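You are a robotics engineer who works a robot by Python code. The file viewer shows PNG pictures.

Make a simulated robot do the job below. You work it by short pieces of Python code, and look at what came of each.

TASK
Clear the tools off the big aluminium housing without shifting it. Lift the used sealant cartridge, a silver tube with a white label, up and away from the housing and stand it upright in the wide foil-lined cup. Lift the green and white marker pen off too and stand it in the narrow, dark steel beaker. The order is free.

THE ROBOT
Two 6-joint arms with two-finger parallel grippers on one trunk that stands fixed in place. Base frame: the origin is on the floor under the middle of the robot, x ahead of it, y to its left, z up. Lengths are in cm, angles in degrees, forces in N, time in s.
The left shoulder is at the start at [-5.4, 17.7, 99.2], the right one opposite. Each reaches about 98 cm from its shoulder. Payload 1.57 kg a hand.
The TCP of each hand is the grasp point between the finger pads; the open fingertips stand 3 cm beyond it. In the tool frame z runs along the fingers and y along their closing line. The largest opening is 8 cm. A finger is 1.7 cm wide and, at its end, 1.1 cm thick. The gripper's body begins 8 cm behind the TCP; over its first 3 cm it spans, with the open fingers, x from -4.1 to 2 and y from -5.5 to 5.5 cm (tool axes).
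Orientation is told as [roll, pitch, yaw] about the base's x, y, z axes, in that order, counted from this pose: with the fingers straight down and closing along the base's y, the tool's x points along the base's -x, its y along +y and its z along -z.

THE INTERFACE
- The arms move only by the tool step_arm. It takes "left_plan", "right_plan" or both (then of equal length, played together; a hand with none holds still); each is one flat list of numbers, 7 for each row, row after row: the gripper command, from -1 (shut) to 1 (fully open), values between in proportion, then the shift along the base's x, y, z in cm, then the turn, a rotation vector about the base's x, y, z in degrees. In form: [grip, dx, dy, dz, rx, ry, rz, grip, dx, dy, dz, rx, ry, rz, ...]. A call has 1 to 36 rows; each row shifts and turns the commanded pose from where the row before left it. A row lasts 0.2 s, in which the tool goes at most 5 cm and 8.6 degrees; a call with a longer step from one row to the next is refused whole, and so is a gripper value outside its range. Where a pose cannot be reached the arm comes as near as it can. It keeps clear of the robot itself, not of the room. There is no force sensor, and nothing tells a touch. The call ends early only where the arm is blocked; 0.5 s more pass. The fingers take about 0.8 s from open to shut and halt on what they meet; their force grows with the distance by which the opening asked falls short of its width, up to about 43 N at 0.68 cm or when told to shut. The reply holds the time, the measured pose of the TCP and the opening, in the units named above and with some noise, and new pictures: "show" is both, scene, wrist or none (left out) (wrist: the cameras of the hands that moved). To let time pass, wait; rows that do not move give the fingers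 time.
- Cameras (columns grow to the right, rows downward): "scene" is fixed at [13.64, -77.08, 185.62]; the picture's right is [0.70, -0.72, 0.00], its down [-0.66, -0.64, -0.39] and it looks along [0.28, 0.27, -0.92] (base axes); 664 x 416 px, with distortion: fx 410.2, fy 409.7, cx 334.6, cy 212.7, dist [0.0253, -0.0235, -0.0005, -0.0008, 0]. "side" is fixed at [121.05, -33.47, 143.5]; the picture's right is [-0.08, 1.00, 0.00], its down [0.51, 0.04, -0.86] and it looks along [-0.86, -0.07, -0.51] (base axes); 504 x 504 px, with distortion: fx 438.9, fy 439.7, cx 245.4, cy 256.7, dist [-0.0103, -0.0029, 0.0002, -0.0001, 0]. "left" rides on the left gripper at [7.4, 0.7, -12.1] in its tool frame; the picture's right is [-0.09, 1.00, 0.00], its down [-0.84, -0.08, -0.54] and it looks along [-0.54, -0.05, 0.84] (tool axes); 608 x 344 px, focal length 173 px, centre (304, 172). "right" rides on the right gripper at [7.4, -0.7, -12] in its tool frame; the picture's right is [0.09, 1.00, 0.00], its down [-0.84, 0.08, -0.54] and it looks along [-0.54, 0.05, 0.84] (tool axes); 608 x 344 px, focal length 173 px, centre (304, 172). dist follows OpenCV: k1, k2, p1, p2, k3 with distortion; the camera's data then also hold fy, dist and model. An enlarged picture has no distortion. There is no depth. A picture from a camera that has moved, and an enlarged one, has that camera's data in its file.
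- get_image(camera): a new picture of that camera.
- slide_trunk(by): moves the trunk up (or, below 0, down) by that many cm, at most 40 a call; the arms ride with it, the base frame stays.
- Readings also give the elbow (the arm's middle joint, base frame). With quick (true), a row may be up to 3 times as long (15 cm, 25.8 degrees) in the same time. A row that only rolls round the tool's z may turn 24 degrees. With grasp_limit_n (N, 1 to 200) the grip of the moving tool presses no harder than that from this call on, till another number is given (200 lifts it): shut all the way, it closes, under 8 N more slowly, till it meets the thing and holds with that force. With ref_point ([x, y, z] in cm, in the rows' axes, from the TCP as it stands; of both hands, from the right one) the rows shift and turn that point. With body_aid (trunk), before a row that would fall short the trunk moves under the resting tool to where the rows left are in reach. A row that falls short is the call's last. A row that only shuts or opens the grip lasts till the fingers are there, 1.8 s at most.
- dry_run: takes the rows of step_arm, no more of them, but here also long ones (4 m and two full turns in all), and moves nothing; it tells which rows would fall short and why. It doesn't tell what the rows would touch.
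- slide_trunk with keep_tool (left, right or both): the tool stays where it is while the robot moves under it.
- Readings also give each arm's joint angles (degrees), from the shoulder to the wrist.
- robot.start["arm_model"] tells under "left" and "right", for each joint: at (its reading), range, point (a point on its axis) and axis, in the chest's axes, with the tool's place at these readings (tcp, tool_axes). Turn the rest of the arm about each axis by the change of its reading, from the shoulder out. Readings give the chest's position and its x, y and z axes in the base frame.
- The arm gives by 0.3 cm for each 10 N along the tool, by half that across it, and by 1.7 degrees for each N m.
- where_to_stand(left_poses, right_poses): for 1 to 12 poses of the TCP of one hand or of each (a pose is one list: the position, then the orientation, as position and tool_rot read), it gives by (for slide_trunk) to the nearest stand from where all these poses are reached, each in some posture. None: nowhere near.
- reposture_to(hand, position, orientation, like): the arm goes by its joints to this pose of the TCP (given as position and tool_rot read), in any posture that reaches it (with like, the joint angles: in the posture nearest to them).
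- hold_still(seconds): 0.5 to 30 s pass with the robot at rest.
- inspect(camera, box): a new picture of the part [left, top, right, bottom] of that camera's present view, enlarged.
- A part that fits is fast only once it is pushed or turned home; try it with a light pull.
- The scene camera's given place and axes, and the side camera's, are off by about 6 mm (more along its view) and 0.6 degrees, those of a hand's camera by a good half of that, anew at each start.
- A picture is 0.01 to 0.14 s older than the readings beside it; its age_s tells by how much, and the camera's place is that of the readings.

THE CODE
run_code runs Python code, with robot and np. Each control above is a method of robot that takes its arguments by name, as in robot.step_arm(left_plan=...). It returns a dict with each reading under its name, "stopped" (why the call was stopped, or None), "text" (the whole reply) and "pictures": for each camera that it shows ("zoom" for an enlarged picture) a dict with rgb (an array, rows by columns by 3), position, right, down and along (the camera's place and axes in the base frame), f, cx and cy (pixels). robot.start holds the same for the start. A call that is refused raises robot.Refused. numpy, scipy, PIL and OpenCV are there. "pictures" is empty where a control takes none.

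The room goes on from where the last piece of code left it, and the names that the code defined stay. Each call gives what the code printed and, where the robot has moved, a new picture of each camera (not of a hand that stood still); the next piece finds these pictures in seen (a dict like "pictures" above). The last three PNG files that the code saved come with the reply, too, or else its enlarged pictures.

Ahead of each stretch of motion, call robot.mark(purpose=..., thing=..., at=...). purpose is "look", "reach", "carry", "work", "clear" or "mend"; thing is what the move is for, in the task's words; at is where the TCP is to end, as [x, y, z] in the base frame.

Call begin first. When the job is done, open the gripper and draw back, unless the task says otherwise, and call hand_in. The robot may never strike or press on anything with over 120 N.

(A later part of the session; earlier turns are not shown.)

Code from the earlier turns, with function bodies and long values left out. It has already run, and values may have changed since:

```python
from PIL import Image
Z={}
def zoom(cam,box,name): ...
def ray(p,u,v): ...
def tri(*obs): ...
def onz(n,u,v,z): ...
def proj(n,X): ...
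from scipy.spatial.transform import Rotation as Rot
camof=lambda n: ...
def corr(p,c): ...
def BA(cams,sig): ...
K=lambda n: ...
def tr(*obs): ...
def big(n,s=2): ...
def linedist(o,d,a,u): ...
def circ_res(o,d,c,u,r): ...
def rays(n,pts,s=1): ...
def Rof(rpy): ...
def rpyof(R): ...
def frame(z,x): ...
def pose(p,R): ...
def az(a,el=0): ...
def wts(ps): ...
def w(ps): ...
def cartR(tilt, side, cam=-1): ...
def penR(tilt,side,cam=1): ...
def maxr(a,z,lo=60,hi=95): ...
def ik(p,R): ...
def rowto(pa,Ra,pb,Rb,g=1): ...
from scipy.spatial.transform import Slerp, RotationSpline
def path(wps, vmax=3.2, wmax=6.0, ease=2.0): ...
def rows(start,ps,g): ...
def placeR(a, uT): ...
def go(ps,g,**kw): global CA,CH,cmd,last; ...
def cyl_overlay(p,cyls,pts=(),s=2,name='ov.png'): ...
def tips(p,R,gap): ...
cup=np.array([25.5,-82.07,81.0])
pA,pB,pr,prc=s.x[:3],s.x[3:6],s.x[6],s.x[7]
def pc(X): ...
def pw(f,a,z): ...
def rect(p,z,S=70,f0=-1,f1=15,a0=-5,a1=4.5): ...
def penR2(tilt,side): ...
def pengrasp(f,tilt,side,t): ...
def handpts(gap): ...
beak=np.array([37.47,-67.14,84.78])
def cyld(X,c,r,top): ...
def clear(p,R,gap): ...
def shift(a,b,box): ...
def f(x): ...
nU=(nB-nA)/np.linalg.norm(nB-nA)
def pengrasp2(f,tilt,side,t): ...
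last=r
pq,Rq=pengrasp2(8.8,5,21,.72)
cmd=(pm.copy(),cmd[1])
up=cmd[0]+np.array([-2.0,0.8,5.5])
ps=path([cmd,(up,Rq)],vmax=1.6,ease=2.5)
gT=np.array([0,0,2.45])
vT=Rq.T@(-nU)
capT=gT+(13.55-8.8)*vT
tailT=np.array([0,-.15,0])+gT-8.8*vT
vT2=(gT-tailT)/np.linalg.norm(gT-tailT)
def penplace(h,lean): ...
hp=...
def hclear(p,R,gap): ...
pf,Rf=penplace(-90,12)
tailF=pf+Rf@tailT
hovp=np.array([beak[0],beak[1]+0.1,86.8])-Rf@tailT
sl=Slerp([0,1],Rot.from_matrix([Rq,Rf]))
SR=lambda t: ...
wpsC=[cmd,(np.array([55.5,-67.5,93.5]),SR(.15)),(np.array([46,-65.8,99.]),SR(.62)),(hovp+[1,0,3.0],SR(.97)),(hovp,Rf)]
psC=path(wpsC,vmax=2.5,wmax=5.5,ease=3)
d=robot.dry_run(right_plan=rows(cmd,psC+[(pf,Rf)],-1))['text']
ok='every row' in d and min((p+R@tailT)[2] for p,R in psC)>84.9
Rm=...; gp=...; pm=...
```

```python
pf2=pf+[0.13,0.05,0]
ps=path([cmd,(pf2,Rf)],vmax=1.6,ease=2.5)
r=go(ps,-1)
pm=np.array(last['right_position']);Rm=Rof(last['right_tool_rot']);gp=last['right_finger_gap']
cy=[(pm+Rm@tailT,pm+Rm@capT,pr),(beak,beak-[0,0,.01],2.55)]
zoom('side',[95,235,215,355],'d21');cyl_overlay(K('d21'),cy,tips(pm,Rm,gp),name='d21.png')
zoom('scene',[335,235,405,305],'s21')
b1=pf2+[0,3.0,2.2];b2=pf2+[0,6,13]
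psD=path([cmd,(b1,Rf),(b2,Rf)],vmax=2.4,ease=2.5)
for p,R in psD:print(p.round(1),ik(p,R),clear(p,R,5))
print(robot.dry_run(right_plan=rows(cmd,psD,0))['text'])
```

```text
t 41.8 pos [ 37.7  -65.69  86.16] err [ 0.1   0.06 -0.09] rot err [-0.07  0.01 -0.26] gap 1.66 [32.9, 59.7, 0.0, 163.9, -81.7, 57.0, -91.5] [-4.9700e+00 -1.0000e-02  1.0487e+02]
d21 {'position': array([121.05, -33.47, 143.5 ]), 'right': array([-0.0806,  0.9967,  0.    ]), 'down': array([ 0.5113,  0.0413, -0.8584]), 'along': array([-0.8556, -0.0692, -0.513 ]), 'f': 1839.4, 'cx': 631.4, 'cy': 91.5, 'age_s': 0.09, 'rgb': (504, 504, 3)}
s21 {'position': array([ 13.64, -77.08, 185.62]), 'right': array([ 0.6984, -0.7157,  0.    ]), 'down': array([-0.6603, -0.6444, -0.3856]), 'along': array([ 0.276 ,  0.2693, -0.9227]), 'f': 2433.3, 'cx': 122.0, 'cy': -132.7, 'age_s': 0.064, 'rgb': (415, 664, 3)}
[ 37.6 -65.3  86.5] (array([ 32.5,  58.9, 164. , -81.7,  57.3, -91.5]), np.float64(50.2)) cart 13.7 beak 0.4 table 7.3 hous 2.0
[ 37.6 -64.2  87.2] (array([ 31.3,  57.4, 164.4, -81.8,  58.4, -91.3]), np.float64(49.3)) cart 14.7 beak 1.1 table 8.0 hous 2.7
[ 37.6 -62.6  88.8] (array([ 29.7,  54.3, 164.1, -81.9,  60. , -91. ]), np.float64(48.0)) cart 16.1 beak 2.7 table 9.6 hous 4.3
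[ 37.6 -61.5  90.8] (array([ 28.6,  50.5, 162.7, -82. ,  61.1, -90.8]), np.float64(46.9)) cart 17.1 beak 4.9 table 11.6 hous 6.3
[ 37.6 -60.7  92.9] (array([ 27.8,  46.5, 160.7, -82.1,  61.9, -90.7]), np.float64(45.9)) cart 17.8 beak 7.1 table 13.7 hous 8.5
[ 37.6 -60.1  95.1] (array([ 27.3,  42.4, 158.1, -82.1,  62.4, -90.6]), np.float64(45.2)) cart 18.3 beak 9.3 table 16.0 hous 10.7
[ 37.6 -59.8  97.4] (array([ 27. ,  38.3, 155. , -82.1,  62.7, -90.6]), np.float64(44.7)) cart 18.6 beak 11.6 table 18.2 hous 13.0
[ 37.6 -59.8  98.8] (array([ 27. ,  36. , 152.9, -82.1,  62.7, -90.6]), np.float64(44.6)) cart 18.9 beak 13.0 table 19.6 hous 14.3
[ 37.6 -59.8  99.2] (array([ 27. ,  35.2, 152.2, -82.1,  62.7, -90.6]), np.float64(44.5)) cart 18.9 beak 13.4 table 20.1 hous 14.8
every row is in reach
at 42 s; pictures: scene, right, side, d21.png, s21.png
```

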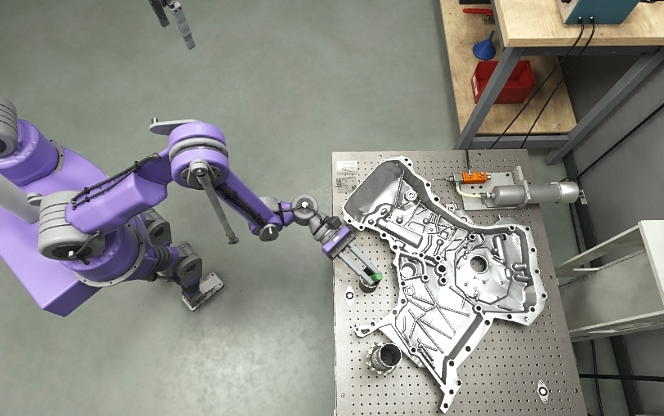

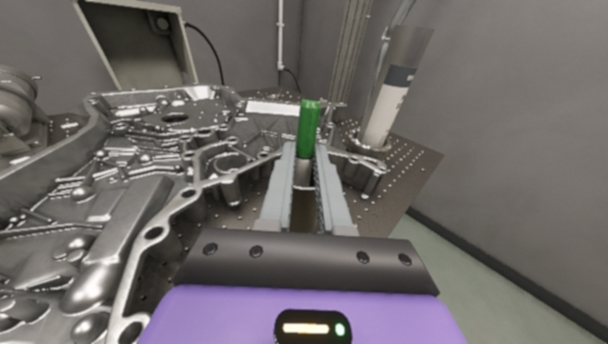

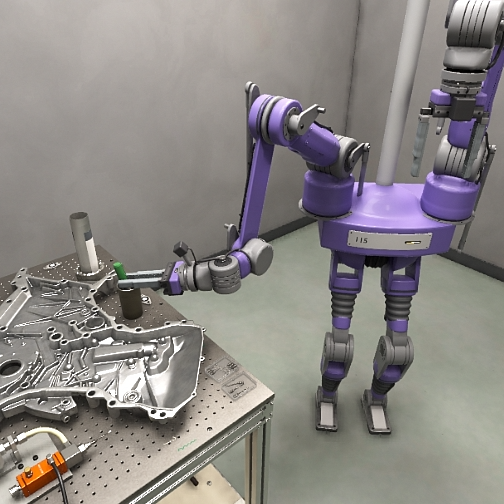

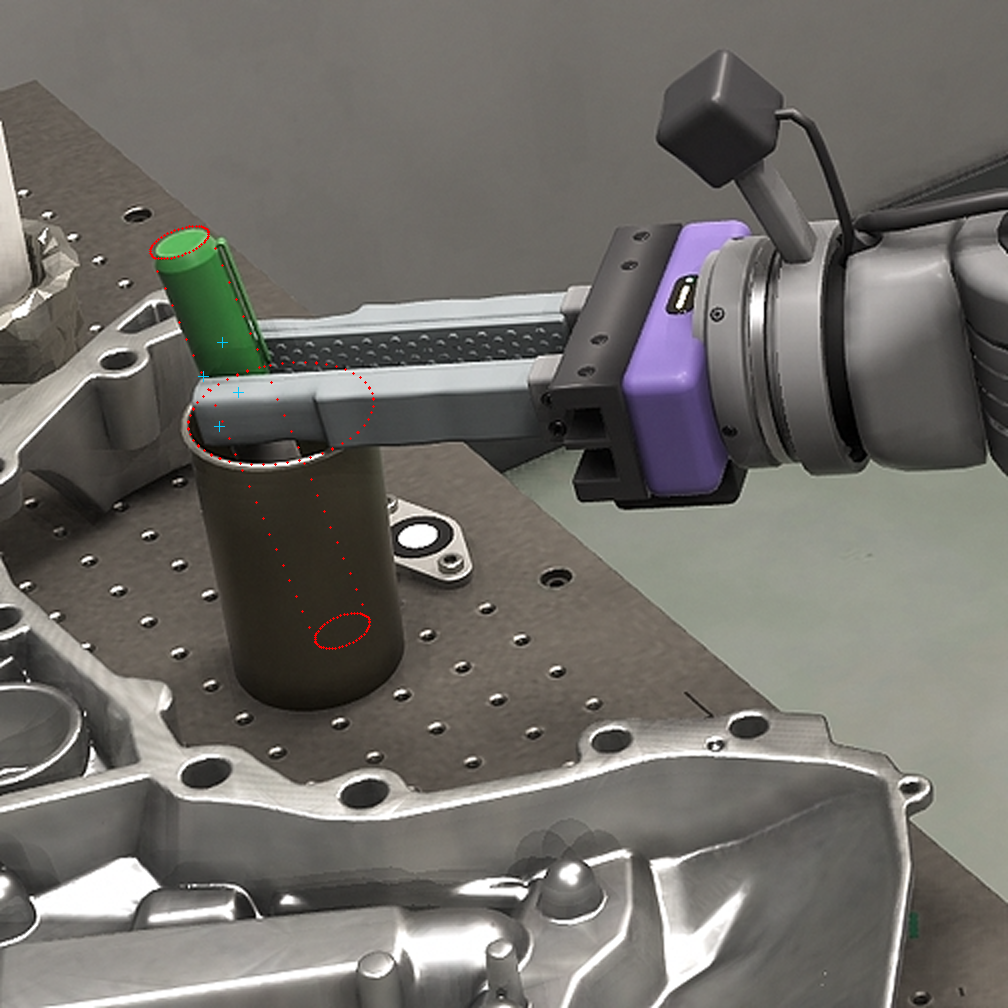

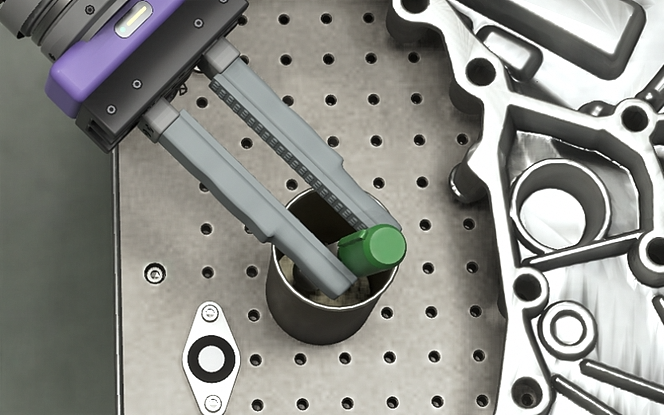

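```python
robot.mark(purpose='clear',thing='marker pen',at=[float(v) for v in b2])
g=[-.4,-.4,-.3,-.1]+list(np.linspace(0,1,len(psD)))
r=go([cmd]*4+psD,g)
zoom('side',[45,195,185,335],'d22')
zoom('scene',[320,140,600,416],'s22')
zoom('scene',[335,235,405,305],'s23')
```

```text
t 45.6 pos [ 37.43 -59.71  99.23] err [-0.17  0.04 -0.02] rot err [-0.14 -0.24  0.23] gap 7.96 [27.2, 35.4, 0.0, 152.8, -82.4, 62.3, -90.3] [-4.9700e+00 -1.0000e-02  1.0487e+02]
d22 {'position': array([121.05, -33.47, 143.5 ]), 'right': array([-0.0806,  0.9967,  0.    ]), 'down': array([ 0.5113,  0.0413, -0.8584]), 'along': array([-0.8556, -0.0692, -0.513 ]), 'f': 1575.0, 'cx': 720.7, 'cy': 222.1, 'age_s': 0.093, 'rgb': (504, 504, 3)}
s22 {'position': array([ 13.64, -77.08, 185.62]), 'right': array([ 0.6984, -0.7157,  0.    ]), 'down': array([-0.6603, -0.6444, -0.3856]), 'along': array([ 0.276 ,  0.2693, -0.9227]), 'f': 618.0, 'cx': 152.8, 'cy': 109.5, 'age_s': 0.067, 'rgb': (415, 664, 3)}
s23 {'position': array([ 13.64, -77.08, 185.62]), 'right': array([ 0.6984, -0.7157,  0.    ]), 'down': array([-0.6603, -0.6444, -0.3856]), 'along': array([ 0.276 ,  0.2693, -0.9227]), 'f': 2433.3, 'cx': 122.0, 'cy': -132.7, 'age_s': 0.067, 'rgb': (415, 664, 3)}
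at 46 s; pictures: scene, right, side, d22.png, s22.png, s23.png
```

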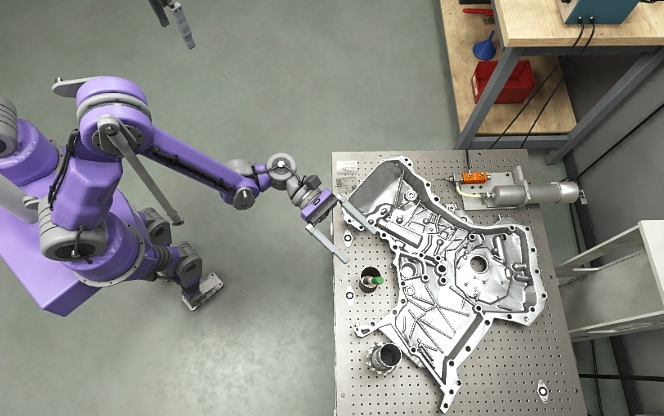

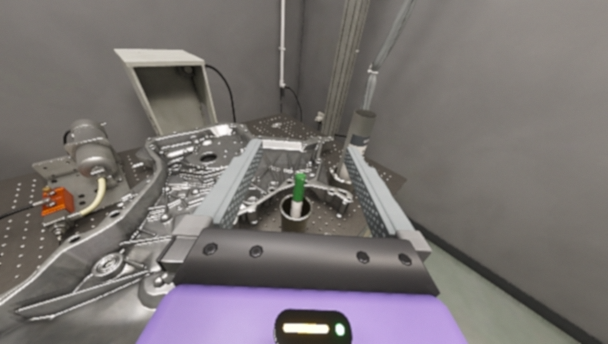

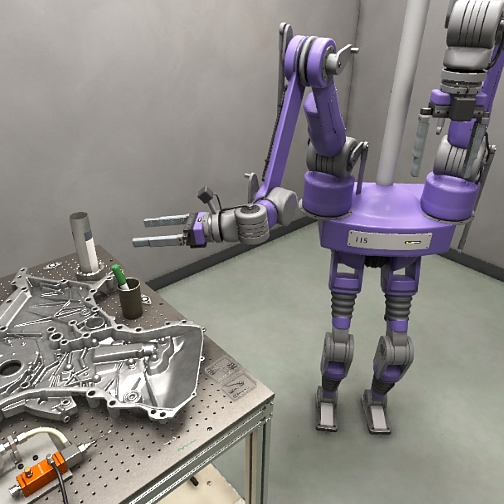

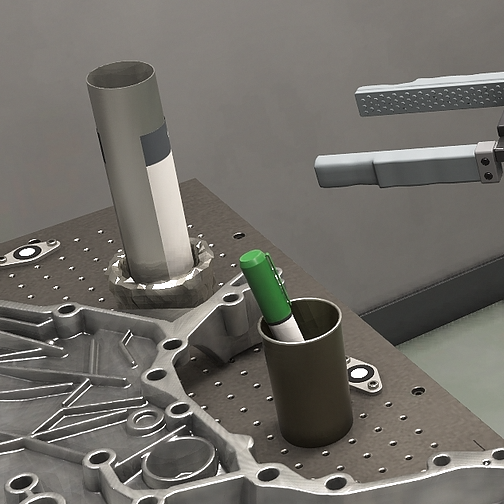

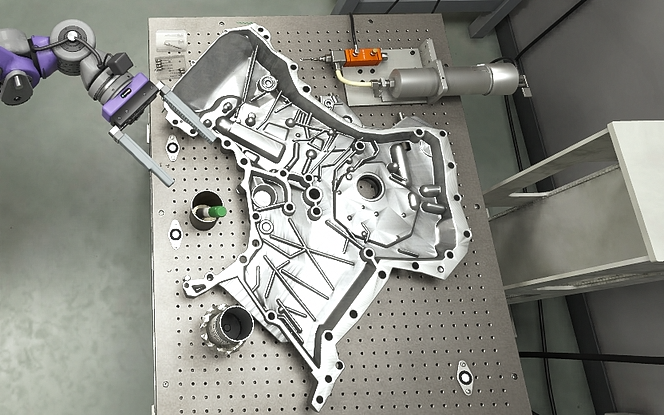

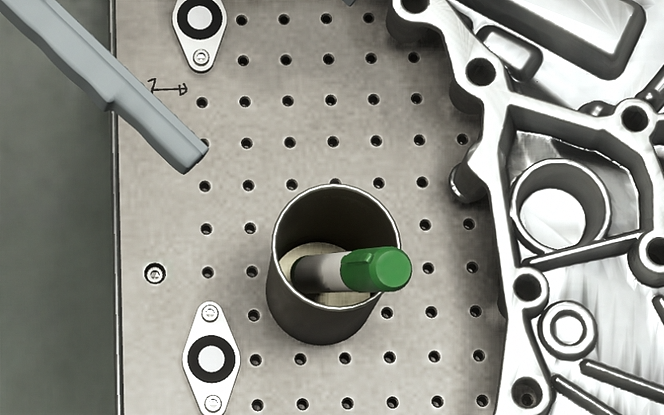

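```python
print('housing shift px (0.17 cm per px)',shift(Z['s0'],Z['s22'],(340,130,480,290)),shift(Z['s0'],Z['s22'],(255,240,400,400)))
zoom('side',[130,310,280,460],'d24');print('side (0.06 cm per px)',shift(Z['dA'],Z['d24'],(60,30,260,380)))
print('cartridge top',tr(('d22',122,75),('s22',236,323)),'cup',cup)
print('pen top',tr(('d22',252,257),('s23',393,270)))
d=np.abs(Z['s0']['rgb'].astype(int)-Z['s22']['rgb']).max(2).astype(np.uint8)
Image.fromarray(d).resize((1328,830)).save('diff.png')
```

```text
housing shift px (0.17 cm per px) [0.01 0.  ] [-0.  0.]
d24 {'position': array([121.05, -33.47, 143.5 ]), 'right': array([-0.0806,  0.9967,  0.    ]), 'down': array([ 0.5113,  0.0413, -0.8584]), 'along': array([-0.8556, -0.0692, -0.513 ]), 'f': 1471.4, 'cx': 387.7, 'cy': -178.4, 'age_s': 0.093, 'rgb': (504, 504, 3)}
side (0.06 cm per px) [0.01 0.08]
cartridge top (array([ 25.37, -81.95,  96.28]), [0.08, 0.08]) cup [ 25.5  -82.07  81.  ]
pen top (array([ 37.2 , -69.86,  89.36]), [0.09, 0.09])
at 46 s; pictures: d24.png, diff.png
```

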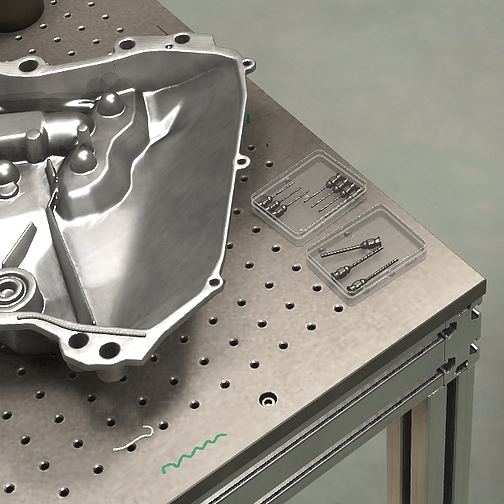

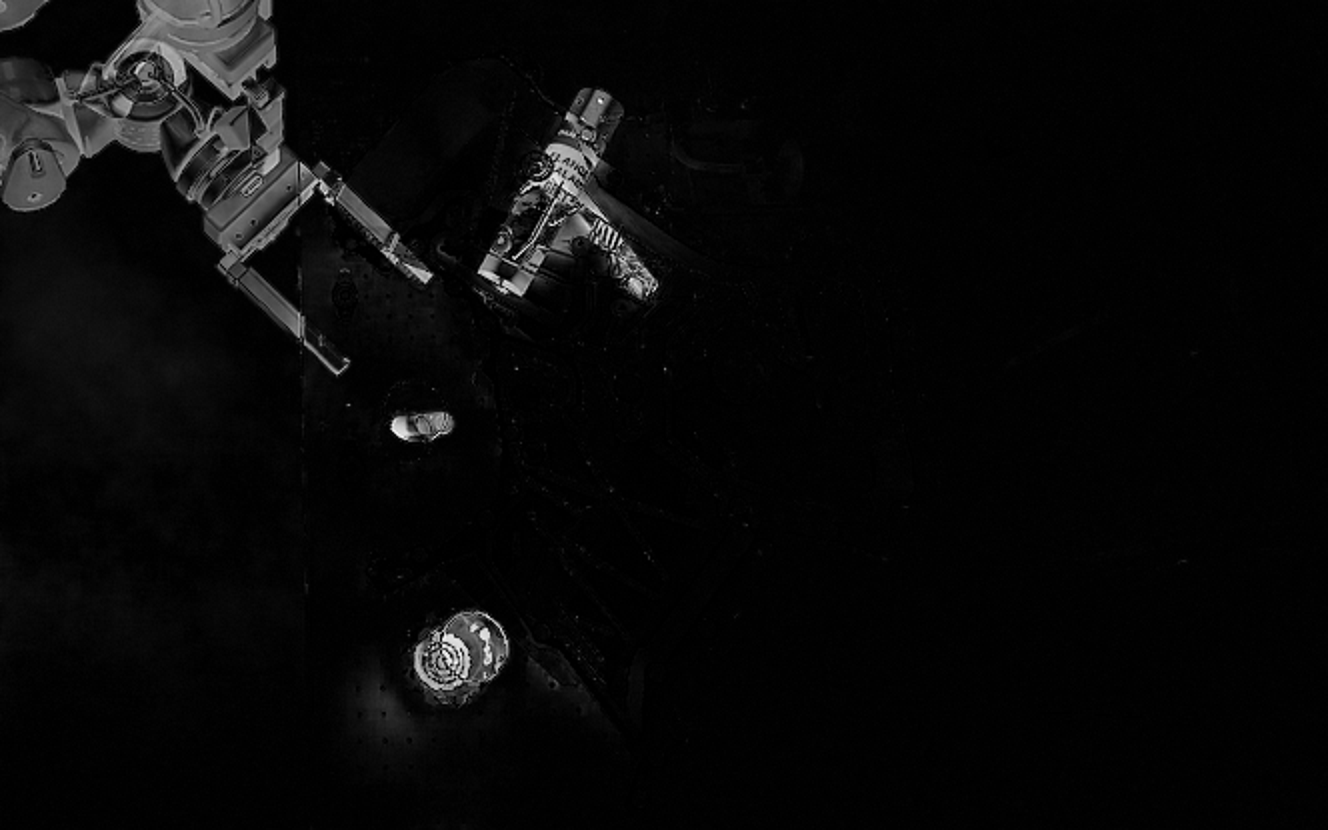

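Request:
hand_in()

```text
Handed in.
```

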